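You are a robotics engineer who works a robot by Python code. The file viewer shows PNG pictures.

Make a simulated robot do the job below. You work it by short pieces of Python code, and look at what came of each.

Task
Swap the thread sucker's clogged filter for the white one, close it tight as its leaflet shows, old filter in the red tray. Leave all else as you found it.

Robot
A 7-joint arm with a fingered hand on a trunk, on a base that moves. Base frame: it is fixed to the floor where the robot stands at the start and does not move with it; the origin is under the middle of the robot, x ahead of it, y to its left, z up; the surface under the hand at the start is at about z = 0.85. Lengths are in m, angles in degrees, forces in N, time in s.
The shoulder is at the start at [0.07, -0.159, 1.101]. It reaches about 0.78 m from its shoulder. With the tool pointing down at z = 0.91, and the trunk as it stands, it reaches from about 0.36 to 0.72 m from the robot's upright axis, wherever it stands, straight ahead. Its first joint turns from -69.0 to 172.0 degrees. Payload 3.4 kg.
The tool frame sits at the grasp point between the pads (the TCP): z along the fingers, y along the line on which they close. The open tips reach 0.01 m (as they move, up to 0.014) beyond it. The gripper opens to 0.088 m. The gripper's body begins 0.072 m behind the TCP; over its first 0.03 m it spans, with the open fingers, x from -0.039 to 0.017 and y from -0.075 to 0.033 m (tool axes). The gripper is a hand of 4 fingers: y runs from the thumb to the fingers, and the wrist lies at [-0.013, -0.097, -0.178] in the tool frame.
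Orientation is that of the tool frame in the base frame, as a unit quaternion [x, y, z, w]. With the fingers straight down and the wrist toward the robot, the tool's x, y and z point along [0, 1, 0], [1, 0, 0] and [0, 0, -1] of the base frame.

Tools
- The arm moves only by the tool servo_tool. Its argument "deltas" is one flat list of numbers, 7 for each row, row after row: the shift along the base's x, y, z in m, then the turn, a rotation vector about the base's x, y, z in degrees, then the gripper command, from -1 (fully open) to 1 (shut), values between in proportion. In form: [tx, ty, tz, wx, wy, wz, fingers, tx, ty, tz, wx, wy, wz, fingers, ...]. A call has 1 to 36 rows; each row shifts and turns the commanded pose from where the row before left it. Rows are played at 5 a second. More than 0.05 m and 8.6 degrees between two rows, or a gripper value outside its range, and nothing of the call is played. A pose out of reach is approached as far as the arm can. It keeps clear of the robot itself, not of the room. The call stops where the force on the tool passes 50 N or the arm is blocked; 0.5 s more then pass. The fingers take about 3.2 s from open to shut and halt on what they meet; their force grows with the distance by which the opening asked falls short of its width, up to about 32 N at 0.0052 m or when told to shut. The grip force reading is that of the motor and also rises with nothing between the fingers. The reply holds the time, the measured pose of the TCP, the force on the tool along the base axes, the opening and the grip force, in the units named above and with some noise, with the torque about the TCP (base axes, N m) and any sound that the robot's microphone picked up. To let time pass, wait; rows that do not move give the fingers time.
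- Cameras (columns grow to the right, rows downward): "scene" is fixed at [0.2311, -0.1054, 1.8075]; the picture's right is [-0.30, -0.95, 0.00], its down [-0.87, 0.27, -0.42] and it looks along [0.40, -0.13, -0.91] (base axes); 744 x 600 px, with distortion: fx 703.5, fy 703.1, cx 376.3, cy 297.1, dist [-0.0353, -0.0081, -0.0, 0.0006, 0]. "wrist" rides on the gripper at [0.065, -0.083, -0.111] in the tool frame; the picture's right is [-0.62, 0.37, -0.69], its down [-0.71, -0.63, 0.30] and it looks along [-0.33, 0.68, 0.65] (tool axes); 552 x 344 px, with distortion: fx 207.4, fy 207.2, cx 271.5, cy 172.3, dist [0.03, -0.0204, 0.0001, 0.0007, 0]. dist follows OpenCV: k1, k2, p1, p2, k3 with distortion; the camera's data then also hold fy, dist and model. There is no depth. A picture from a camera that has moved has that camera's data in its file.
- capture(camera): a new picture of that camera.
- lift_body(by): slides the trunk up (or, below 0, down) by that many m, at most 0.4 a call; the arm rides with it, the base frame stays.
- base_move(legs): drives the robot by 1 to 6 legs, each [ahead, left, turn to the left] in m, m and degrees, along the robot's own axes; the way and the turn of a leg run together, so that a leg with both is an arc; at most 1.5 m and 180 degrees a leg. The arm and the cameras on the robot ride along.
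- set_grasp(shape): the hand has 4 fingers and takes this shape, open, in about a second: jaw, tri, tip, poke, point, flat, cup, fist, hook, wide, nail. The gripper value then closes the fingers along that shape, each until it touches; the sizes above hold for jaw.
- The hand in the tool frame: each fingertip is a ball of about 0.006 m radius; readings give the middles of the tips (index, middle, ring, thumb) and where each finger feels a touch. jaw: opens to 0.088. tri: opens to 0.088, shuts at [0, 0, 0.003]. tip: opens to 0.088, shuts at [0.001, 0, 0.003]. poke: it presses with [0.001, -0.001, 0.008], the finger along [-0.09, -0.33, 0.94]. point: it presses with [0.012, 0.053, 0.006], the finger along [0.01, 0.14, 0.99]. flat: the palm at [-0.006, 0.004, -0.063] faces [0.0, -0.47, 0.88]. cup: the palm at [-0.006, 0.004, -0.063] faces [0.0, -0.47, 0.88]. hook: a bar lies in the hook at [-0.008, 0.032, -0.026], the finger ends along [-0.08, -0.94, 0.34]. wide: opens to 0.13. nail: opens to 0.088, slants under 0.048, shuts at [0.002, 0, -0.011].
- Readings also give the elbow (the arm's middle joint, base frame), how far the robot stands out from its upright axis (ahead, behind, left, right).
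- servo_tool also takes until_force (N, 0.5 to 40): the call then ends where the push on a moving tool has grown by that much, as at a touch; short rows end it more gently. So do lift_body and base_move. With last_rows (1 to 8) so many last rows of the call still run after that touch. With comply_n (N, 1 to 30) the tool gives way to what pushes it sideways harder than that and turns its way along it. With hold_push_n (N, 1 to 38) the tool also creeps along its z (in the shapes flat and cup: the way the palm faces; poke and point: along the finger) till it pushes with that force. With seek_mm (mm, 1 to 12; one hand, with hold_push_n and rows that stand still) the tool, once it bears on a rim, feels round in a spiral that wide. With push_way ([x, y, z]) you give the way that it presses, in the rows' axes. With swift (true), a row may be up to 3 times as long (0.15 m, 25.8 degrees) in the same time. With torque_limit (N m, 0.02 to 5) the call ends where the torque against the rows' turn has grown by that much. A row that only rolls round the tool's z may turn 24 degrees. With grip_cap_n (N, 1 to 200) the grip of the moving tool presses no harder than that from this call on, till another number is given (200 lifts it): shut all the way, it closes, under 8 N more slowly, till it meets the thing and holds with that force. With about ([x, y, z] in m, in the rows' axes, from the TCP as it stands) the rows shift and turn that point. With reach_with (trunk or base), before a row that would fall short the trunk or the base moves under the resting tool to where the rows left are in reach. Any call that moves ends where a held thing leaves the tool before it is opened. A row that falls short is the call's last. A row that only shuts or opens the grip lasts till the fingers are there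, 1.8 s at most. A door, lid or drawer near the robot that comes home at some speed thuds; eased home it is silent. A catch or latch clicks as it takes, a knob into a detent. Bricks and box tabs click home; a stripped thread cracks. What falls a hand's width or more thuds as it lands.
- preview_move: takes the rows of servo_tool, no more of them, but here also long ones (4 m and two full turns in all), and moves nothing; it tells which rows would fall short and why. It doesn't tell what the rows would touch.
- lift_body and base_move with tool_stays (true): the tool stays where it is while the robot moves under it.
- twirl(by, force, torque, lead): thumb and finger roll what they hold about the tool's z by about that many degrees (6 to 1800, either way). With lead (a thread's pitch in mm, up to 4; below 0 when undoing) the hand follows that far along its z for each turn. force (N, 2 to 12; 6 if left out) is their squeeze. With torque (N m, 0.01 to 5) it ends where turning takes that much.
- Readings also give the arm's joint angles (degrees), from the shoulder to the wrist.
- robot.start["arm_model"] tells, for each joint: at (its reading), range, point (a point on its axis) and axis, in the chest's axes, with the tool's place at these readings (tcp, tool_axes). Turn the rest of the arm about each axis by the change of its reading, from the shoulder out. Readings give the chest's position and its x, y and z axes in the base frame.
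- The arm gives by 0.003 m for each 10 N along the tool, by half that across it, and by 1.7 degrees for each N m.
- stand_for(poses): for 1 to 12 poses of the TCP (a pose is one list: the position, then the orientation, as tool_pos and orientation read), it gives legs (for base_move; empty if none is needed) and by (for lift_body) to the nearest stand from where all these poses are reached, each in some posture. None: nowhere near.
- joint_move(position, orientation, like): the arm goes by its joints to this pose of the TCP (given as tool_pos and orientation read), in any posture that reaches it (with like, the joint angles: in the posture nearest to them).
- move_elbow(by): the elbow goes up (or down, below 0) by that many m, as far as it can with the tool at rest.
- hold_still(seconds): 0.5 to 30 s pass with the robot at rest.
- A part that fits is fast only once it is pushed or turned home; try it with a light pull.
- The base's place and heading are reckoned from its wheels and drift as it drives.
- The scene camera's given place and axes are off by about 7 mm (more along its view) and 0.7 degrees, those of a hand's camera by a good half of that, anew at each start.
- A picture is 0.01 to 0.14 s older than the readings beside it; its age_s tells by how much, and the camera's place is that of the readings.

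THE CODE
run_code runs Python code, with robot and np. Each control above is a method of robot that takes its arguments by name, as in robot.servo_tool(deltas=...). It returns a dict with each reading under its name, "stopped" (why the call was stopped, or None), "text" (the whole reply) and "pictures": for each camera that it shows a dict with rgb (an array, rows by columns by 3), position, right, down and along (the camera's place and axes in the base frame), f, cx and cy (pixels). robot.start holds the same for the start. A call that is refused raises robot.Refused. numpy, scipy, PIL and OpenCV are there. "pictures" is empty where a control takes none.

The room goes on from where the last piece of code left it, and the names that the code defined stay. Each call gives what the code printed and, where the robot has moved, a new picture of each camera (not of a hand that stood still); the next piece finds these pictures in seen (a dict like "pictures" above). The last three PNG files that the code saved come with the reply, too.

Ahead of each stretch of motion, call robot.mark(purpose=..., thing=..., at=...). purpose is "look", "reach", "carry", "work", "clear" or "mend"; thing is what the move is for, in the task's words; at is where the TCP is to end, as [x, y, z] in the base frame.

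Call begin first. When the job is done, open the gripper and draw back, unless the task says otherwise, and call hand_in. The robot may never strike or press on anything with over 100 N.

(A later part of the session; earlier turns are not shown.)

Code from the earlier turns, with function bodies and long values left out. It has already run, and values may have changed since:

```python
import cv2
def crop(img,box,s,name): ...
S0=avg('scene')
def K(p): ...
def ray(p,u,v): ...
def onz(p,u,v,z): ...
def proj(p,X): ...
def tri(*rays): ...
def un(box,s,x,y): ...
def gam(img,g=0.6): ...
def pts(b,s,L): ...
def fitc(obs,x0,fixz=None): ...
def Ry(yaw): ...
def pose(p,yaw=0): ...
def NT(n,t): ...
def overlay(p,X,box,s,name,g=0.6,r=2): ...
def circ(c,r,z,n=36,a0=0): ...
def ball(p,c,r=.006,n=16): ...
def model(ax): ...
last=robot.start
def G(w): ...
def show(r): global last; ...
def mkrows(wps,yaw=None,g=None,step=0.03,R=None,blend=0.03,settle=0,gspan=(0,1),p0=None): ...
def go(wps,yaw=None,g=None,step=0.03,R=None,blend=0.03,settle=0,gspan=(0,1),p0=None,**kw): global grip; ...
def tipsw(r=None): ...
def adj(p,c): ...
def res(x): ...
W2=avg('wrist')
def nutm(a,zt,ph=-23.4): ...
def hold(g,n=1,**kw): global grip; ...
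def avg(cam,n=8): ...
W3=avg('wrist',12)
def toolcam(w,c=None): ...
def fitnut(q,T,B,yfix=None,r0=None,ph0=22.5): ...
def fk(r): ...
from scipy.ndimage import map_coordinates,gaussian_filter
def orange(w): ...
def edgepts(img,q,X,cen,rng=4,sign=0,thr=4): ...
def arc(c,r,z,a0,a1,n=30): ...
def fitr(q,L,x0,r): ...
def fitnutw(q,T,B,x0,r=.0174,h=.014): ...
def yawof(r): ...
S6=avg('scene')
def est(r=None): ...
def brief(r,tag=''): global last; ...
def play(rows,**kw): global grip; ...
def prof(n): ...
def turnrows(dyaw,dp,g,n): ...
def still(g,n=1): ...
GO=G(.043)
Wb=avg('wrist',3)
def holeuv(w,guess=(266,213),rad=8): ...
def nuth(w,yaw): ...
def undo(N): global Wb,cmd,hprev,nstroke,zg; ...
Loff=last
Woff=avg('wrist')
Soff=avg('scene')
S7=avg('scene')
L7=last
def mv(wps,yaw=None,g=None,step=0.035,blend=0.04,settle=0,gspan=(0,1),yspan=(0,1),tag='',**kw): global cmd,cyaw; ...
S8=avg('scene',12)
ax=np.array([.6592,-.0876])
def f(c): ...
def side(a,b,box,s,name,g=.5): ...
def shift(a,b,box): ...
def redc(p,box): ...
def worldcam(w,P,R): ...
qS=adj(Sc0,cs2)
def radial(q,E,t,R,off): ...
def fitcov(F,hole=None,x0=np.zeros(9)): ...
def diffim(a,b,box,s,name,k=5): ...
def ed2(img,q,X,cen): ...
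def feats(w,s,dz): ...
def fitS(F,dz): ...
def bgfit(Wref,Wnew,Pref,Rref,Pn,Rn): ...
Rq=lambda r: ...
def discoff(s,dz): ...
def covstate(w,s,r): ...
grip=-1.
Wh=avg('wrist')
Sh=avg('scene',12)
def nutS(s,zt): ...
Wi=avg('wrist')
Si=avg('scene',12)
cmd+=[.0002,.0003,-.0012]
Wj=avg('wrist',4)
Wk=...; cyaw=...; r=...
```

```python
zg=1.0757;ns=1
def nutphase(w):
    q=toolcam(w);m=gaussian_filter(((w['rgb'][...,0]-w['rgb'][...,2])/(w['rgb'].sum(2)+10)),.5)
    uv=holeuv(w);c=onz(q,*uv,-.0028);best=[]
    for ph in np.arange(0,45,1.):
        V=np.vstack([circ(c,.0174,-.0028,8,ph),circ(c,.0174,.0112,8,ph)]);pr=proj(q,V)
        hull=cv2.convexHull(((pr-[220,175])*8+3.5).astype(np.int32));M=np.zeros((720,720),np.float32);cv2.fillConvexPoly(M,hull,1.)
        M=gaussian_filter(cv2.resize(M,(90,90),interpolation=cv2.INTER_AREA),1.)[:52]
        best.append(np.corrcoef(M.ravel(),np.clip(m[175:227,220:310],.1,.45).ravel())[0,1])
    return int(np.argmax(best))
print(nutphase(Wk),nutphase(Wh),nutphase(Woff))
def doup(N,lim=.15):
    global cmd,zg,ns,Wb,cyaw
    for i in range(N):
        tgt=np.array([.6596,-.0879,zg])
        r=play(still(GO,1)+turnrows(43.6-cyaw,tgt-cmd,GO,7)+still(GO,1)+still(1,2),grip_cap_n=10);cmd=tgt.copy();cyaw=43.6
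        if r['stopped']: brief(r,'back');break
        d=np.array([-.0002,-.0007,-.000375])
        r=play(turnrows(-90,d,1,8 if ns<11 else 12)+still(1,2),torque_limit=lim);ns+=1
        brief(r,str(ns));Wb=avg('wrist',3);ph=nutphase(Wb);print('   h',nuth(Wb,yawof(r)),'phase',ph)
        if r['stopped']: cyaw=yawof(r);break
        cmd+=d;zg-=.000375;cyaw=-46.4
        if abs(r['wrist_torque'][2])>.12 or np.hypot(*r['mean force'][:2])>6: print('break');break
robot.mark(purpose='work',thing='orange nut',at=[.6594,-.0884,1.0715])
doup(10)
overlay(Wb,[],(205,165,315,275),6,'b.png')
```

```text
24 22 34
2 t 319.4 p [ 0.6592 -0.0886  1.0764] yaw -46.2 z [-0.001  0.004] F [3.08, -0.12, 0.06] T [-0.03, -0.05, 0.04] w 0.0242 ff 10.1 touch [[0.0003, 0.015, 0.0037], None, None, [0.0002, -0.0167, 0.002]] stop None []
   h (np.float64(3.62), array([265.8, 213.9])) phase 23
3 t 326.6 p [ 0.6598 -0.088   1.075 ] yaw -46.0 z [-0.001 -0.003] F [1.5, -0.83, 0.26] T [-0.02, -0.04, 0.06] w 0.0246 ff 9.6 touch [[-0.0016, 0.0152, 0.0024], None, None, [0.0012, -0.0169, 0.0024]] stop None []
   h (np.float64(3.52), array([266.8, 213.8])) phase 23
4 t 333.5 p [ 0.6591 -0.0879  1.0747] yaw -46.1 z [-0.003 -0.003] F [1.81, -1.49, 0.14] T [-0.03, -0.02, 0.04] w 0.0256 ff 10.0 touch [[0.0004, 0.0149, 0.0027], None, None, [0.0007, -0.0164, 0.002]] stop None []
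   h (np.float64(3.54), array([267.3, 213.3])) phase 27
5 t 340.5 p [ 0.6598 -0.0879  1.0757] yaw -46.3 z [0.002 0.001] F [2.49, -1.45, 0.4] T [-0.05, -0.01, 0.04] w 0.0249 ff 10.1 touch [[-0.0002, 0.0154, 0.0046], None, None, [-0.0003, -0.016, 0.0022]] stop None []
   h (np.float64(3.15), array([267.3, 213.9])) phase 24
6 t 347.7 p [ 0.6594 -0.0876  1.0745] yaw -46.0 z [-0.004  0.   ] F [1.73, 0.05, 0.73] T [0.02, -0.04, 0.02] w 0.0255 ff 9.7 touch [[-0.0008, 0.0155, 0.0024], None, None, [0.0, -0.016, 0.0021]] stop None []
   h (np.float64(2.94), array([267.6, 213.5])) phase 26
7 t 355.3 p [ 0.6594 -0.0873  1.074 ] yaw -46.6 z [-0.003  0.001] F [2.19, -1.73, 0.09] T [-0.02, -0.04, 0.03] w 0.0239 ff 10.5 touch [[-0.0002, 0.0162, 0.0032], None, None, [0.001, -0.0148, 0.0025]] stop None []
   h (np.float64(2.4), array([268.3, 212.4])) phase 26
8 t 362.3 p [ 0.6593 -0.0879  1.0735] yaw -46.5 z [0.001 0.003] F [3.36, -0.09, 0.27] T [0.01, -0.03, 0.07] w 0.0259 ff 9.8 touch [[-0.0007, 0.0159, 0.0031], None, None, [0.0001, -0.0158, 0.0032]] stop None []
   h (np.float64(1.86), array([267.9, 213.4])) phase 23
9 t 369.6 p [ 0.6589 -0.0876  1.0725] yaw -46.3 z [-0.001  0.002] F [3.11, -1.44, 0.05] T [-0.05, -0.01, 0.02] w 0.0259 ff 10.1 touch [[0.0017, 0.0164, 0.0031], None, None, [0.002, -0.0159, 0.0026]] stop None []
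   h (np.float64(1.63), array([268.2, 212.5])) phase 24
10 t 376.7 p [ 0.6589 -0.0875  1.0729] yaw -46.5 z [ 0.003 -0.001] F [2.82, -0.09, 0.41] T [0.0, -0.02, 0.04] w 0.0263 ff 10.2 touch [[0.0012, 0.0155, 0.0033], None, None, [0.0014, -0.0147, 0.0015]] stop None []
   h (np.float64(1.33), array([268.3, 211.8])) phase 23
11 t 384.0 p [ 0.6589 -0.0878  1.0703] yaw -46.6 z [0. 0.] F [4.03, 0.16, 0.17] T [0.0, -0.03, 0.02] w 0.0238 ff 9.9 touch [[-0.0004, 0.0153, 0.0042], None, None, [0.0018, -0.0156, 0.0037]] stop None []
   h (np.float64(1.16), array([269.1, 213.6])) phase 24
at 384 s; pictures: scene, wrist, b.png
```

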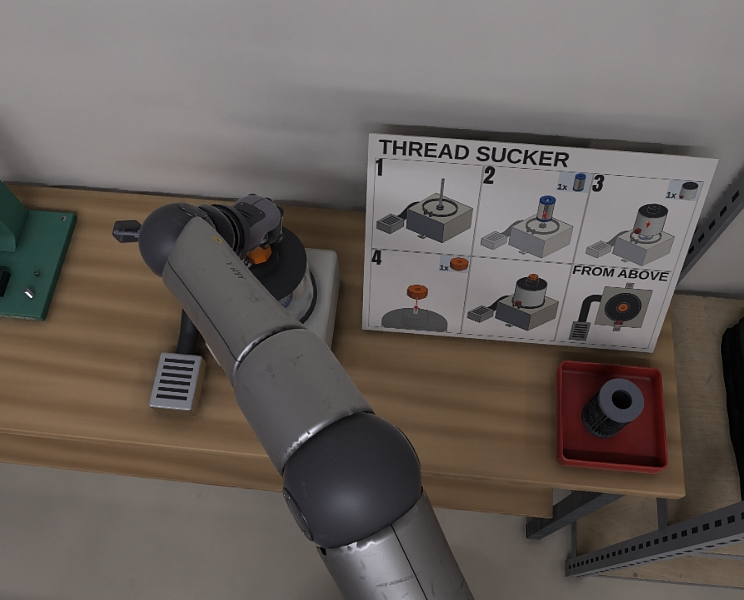

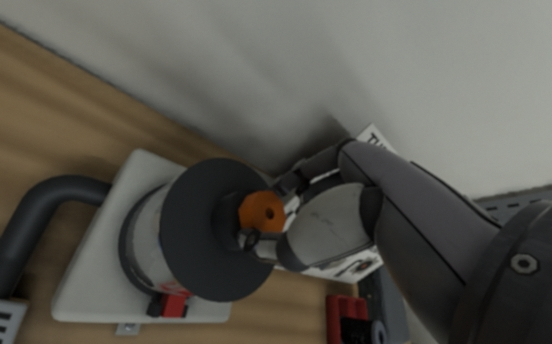

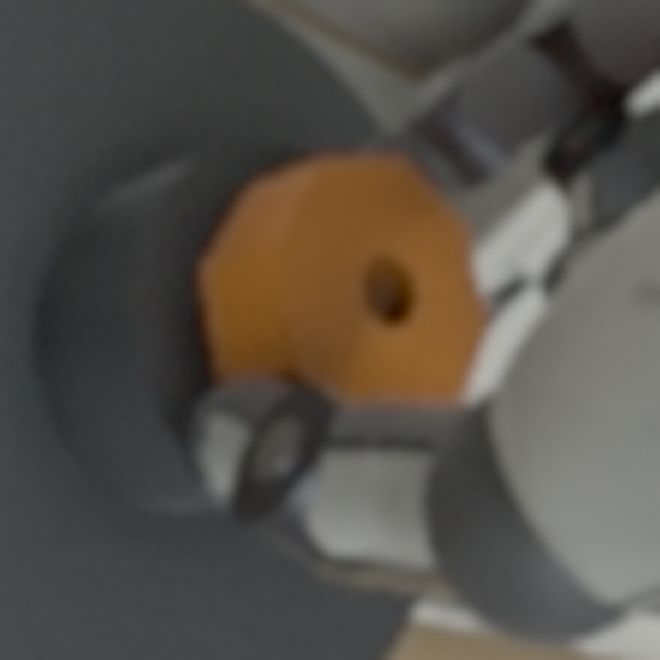

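```python
def doup(N,lim=.15):
    global cmd,zg,ns,Wb,cyaw
    for i in range(N):
        tgt=np.array([.6597,-.0879,zg])
        r=play(still(GO,1)+turnrows(43.6-cyaw,tgt-cmd,GO,7)+still(GO,1)+still(1,2),grip_cap_n=14);cmd=tgt.copy();cyaw=43.6
        if r['stopped']: brief(r,'back');break
        d=np.array([.0008,-.0008,-.0003])
        r=play(turnrows(-90,d,1,12)+still(1,2),torque_limit=lim);ns+=1
        brief(r,str(ns));Wb=avg('wrist',3);ph=nutphase(Wb);print('   h',nuth(Wb,yawof(r)),'phase',ph)
        if r['stopped']: cyaw=yawof(r);cmd+=d*(43.6-cyaw)/90;break
        cmd+=d;zg-=.0003;cyaw=-46.4
        if abs(r['wrist_torque'][2])>.12 or np.hypot(*r['mean force'][:2])>7 or abs(ph-24)>9: print('break');break
robot.mark(purpose='work',thing='orange nut',at=[.6600,-.0884,1.0712])
zg+=.0005
doup(6)
overlay(Wb,[],(205,165,315,275),6,'b.png')
```

```text
12 t 392.3 p [ 0.6602 -0.0878  1.072 ] yaw -46.2 z [-0.001  0.004] F [0.75, -2.22, -0.12] T [-0.03, -0.01, 0.09] w 0.024 ff 14.1 touch [[0.0008, 0.0164, 0.0035], None, None, [0.0007, -0.0159, 0.003]] stop None []
   h (np.float64(1.05), array([269. , 212.9])) phase 26
13 t 400.2 p [ 0.6604 -0.0866  1.0723] yaw -46.5 z [ 0.001 -0.002] F [3.88, -0.29, -0.1] T [-0.03, -0.04, 0.07] w 0.0235 ff 13.7 touch [[0.0003, 0.0141, 0.0027], None, None, [-0.0001, -0.0161, 0.0034]] stop None []
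   h (np.float64(-0.06), array([269.4, 214.8])) phase 23
14 t 409.0 p [ 0.6605 -0.0878  1.0717] yaw -46.1 z [-0.004  0.   ] F [1.72, -0.25, -0.25] T [-0.03, -0.02, 0.03] w 0.023 ff 13.7 touch [[-0.0004, 0.015, 0.0039], None, None, [-0.0001, -0.0175, 0.0025]] stop None []
   h (np.float64(0.04), array([268.1, 214.7])) phase 24
15 t 416.8 p [ 0.6599 -0.0893  1.0712] yaw -46.2 z [-0.003  0.001] F [-2.52, -1.83, -0.19] T [0.01, 0.03, 0.04] w 0.0236 ff 13.9 touch [[0.0005, 0.0147, 0.0041], None, None, [0.0012, -0.0169, 0.0026]] stop None []
   h (np.float64(0.14), array([266.2, 213.4])) phase 23
16 t 424.6 p [ 0.6604 -0.0883  1.0711] yaw -46.2 z [-0.003  0.001] F [-1.63, -1.33, -0.17] T [-0.07, -0.02, 0.02] w 0.0246 ff 13.8 touch [[0.0005, 0.0137, 0.0031], None, None, [0.0, -0.0177, 0.0012]] stop None []
   h (np.float64(-0.05), array([266.3, 213.9])) phase 21
17 t 431.9 p [ 0.6614 -0.0881  1.0711] yaw -18.4 z [ 0.003 -0.   ] F [0.9, 1.6, -0.3] T [0.04, 0.0, 0.18] w 0.0226 ff 14.2 touch [[-0.0002, 0.0141, 0.0035], None, None, [-0.0022, -0.0176, 0.0024]] stop stopped in row 9: the torque grew by the amount asked; the commanded pose is now the measured one []
   h (np.float64(-0.31), array([267.2, 215.6])) phase 29
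at 432 s; pictures: scene, wrist, b.png
```

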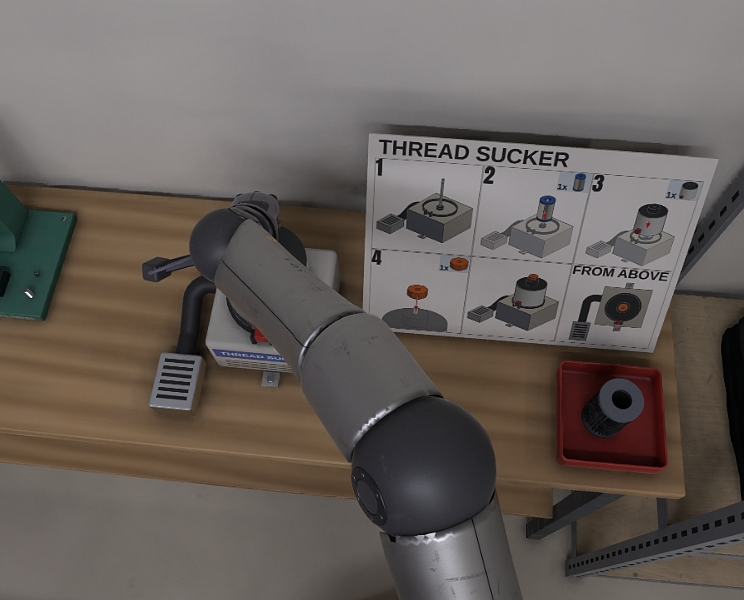

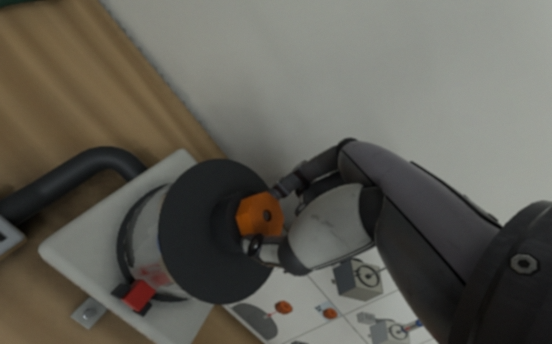

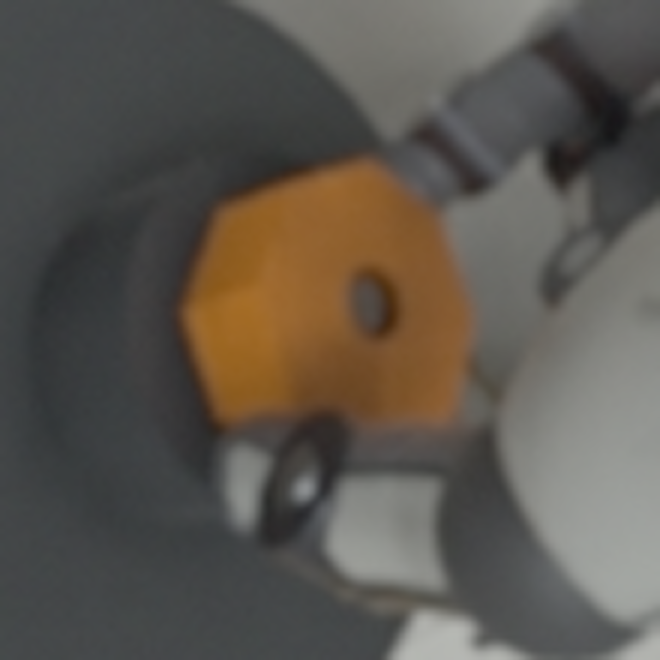

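```python
Wm=avg('wrist');Lm=last
robot.mark(purpose='work',thing='orange nut',at=list(map(float,est())))
r=brief(play(still(1,2)+[[0,0,0,0,0,-2,1]]*11+still(1,2),grip_cap_n=24,torque_limit=.17),'snug')
Wm2=avg('wrist');Lm2=last
side(Wm,Wm2,(225,180,300,250),10,'a.png',.6);side(W3,W2,(225,180,300,250),10,'b.png',.6)
print(nuth(Wm,yawof(Lm)),nuth(Wm2,yawof(Lm2)));print(r['text'])
```

```text
snug t 435.2 p [ 0.6616 -0.0882  1.0711] yaw -29.7 z [-0.002 -0.001] F [-2.4, -0.7, 0.9] T [-0.01, -0.02, 0.32] w 0.0198 ff 23.8 touch [[-0.0017, 0.0142, 0.0035], None, None, [-0.0015, -0.0184, 0.0028]] stop stopped in row 9: the torque grew by the amount asked; the commanded pose is now the measured one []
(np.float64(-0.35), array([267.2, 215.6])) (np.float64(-0.39), array([266.7, 214.8]))
time: 435.2
tool_pos: [0.6616, -0.0882, 1.0716]
orientation: [0.865, 0.502, -0.001, 0.0]
force: [-2.4, -0.7, 0.9]
wrist_torque: [-0.01, -0.02, 0.32]
width: 0.0198
finger_force: 23.8
shape: tip
fingertips: [[0.0002, 0.0167, 0.0038], [-0.0067, -0.0021, -0.0491], [-0.0223, -0.0024, -0.0555], [-0.0016, -0.0207, 0.0017]]
touch: [[-0.0017, 0.0142, 0.0035], -, -, [-0.0015, -0.0184, 0.0028]]
joint angles: [127.3, -2.6, 18.5, 64.6, -54.2, -45.9, 73.0]
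elbow: [0.3082, -0.1377, 1.3483]
joints allow a turn about the tool's z of: [40.0, -100.0]
trunk travel left (down, up): [-0.824, 0.016]
robot x, y, heading: [0.002, -0.0006, 0.2]
stands out: [0.699, 0.225, 0.225, 0.225]
chest position: [0.0005, -0.0014, 1.2011]
chest axes: [[1.0, -0.0001, -0.0006], [0.0001, 1.0, 0.0012], [0.0006, -0.0012, 1.0]]
stopped in row 9: the torque grew by the amount asked; the commanded pose is now the measured one
at 435 s; pictures: scene, wrist, a.png, b.png
```

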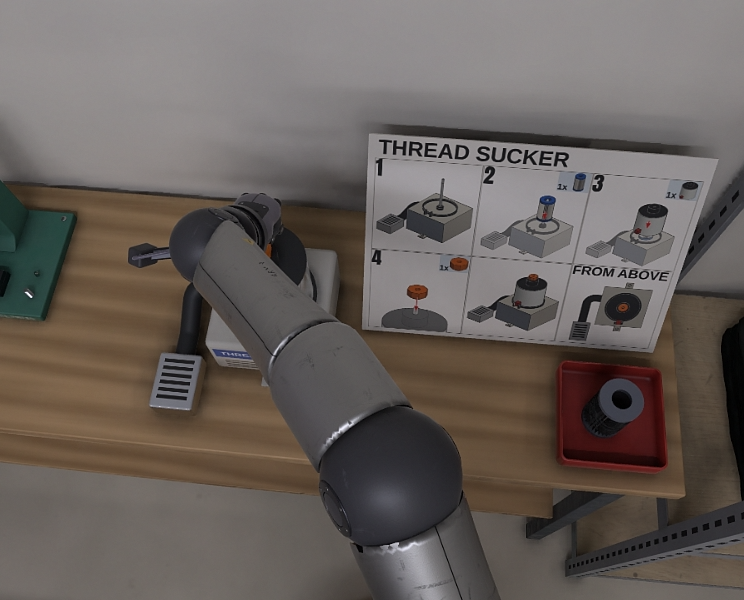

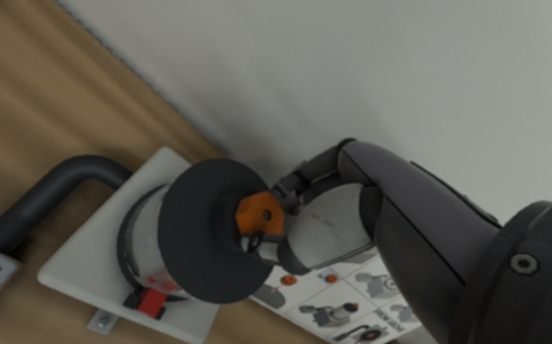

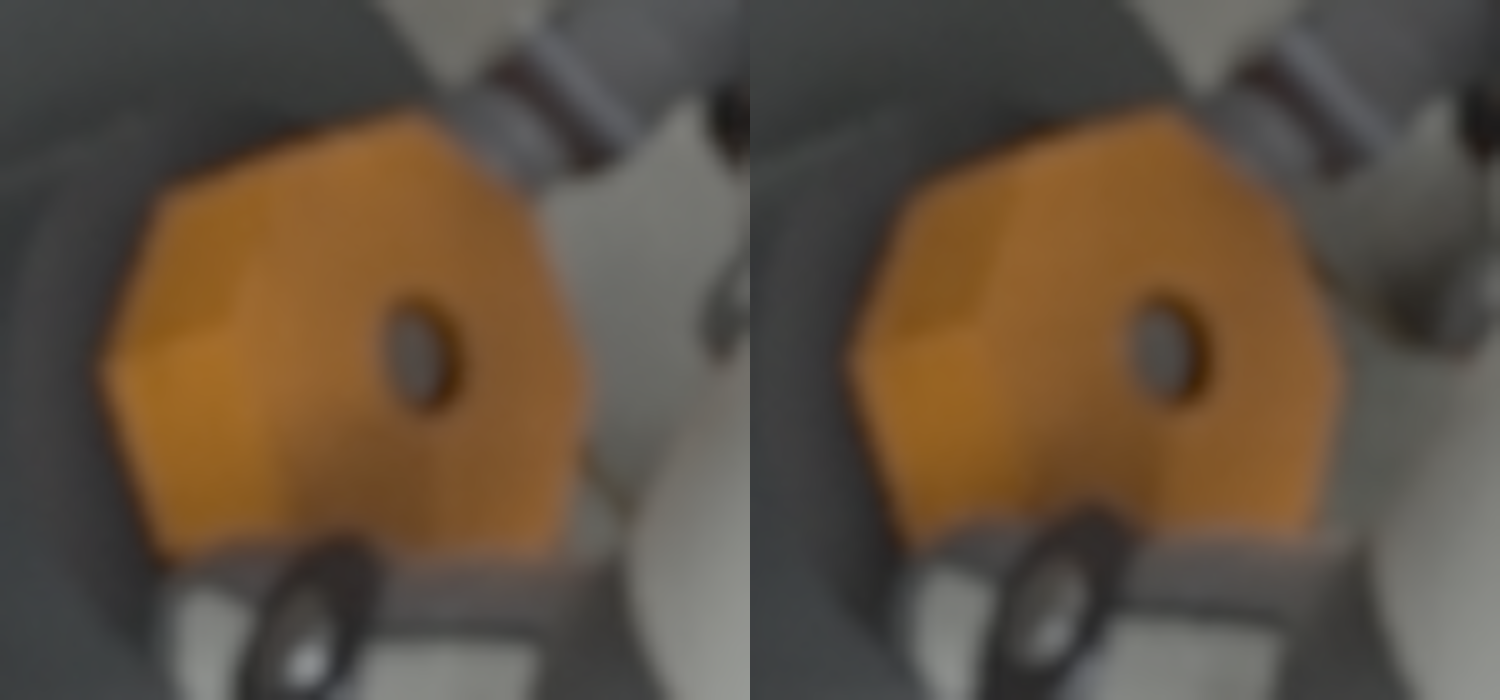

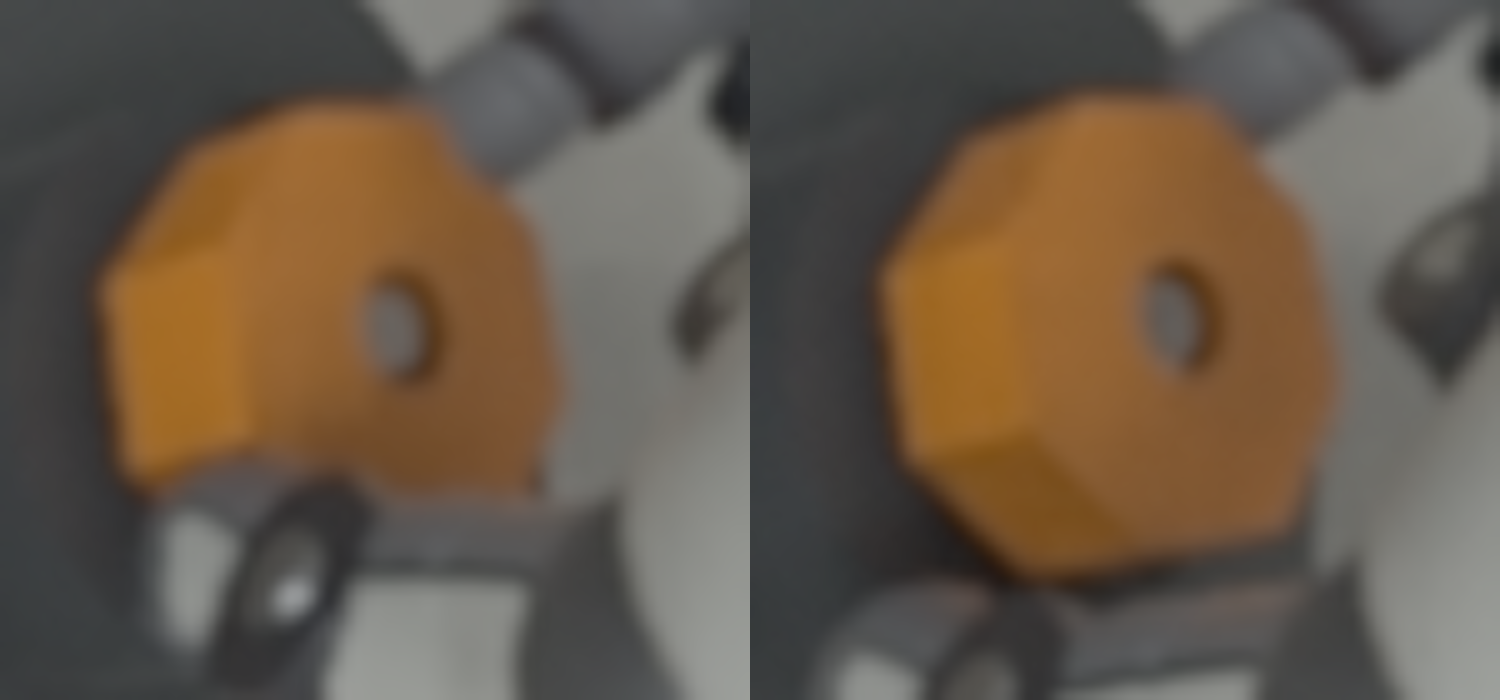

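```python
cmd=est();cyaw=yawof(last)
robot.mark(purpose='clear',thing='orange nut',at=[.49,-.19,1.15])
brief(play(still(G(.055),1),grip_cap_n=200),'open')
r=mv([[cmd[0],cmd[1],1.15],[.49,-.19,1.15]],yaw=0,g=-1,blend=.045,step=.028,settle=2,yspan=(.25,1),tag='back')
Sz=avg('scene',12);Wz=avg('wrist')
side(S8,Sz,(200,215,345,385),5,'a.png')
diffim(S0,Sz,(0,100,744,520),2,'b.png',3)
overlay(Wz,[],(120,20,400,220),4,'c.png')
print(redc(Sz,(248,322,275,348)),redc(S8,(248,322,275,348)),discoff(Sz,0),discoff(S8,0))
```

```text
open t 436.6 p [ 0.662  -0.0872  1.0704] yaw -30.3 z [-0.002 -0.001] F [-0.49, -0.67, 0.17] T [0.02, 0.0, -0.03] w 0.0567 ff 0.0 touch None stop None []
back t 440.4 p [ 0.49   -0.1903  1.149 ] yaw -0.5 z [-0.003  0.006] F [0.16, 0.02, 0.14] T [0.03, 0.0, -0.01] w 0.081 ff 0.1 touch None stop None []
[260.78 332.55] [261.48 333.17] [0.29 0.51] [-0.69  0.74]
at 443 s; pictures: scene, wrist, a.png, b.png, c.png
```

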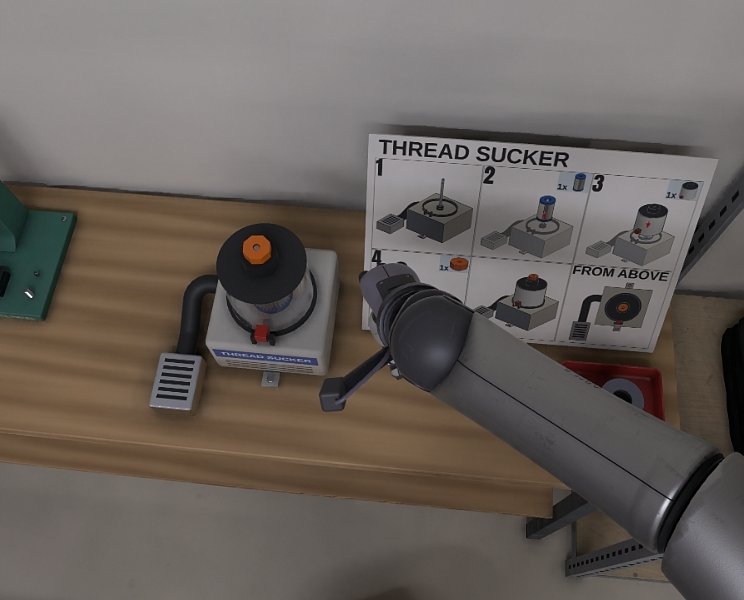

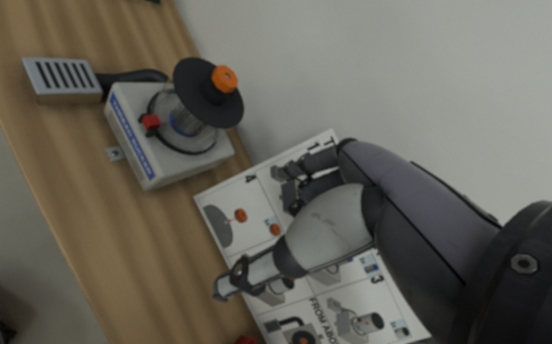

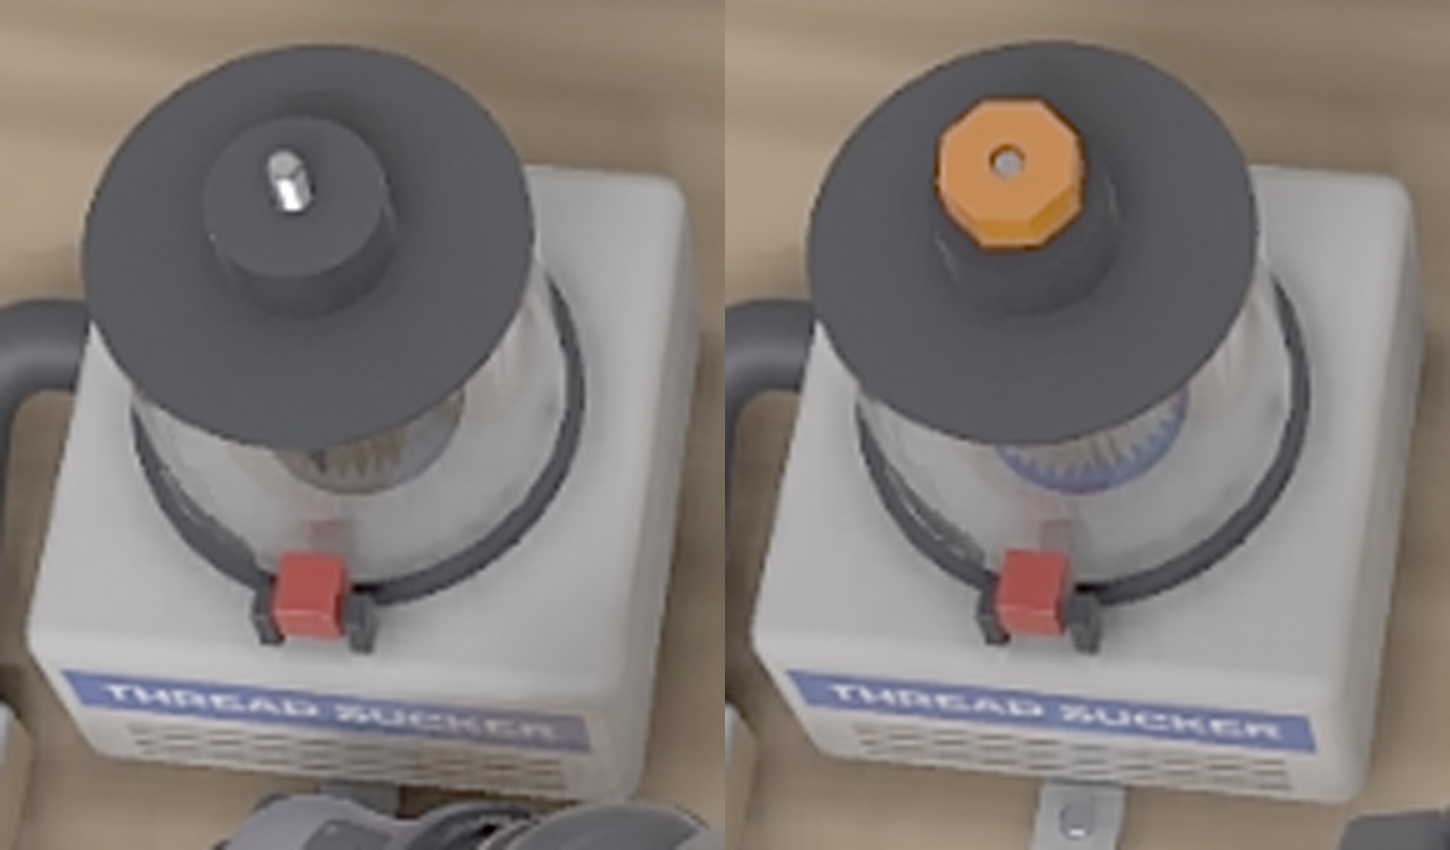

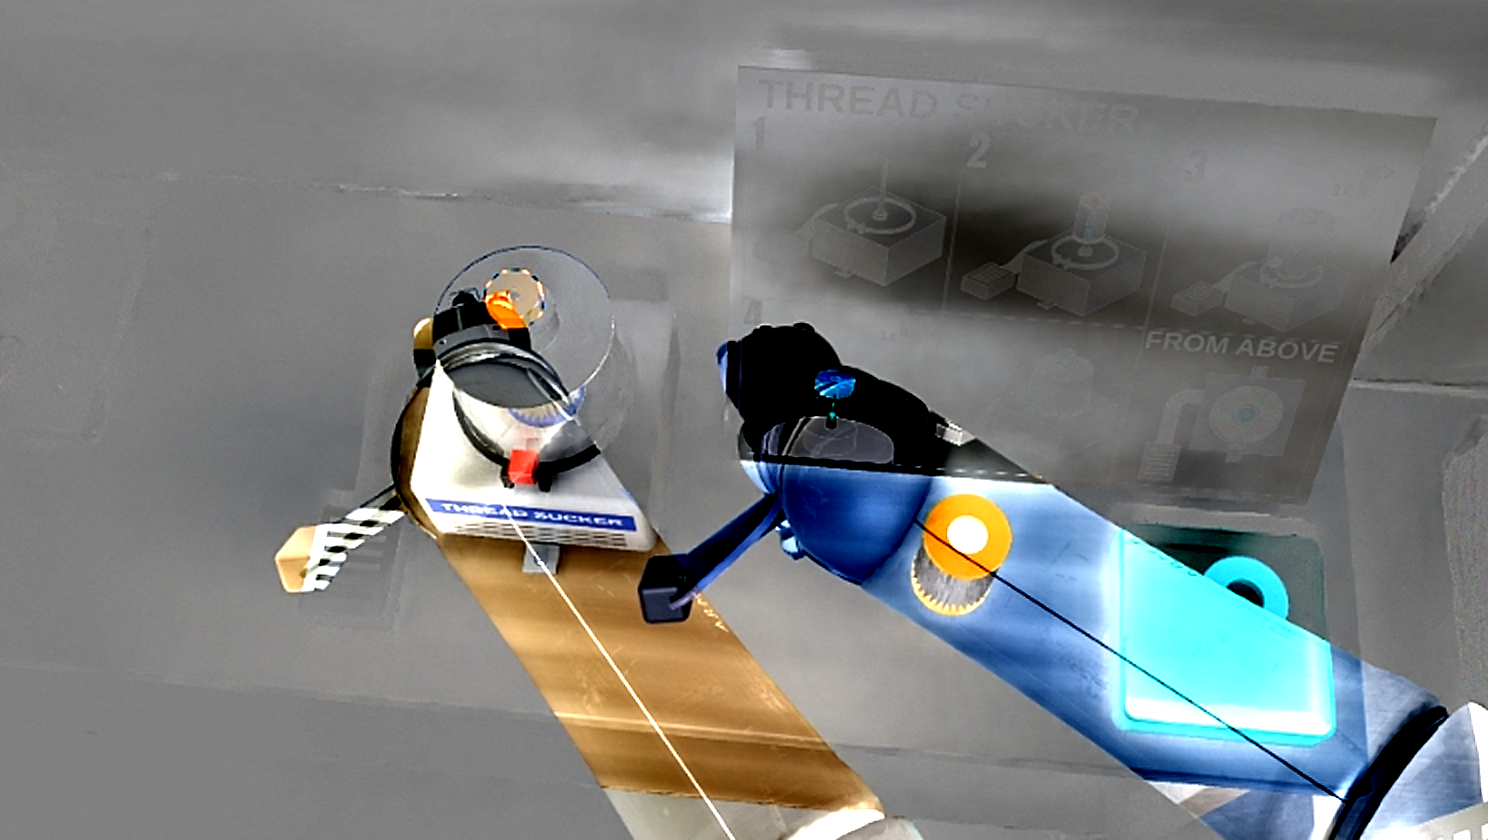

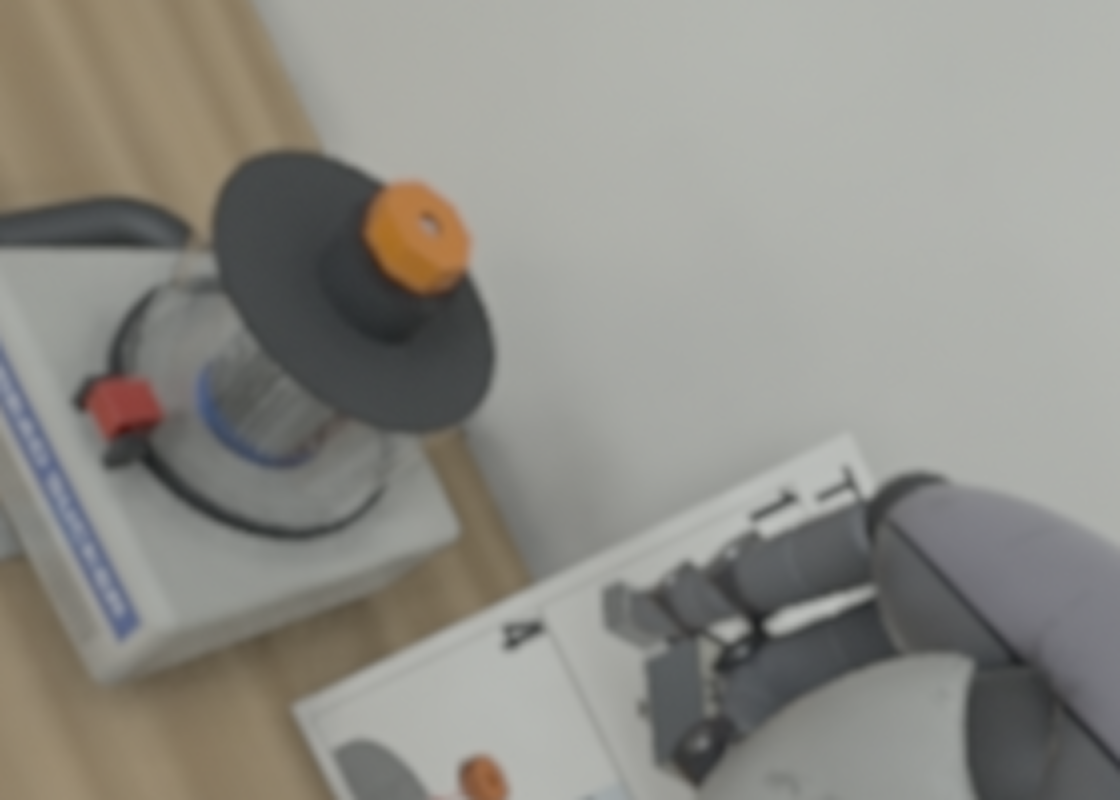

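Request:
hand_in()

```text
Handed in.
```

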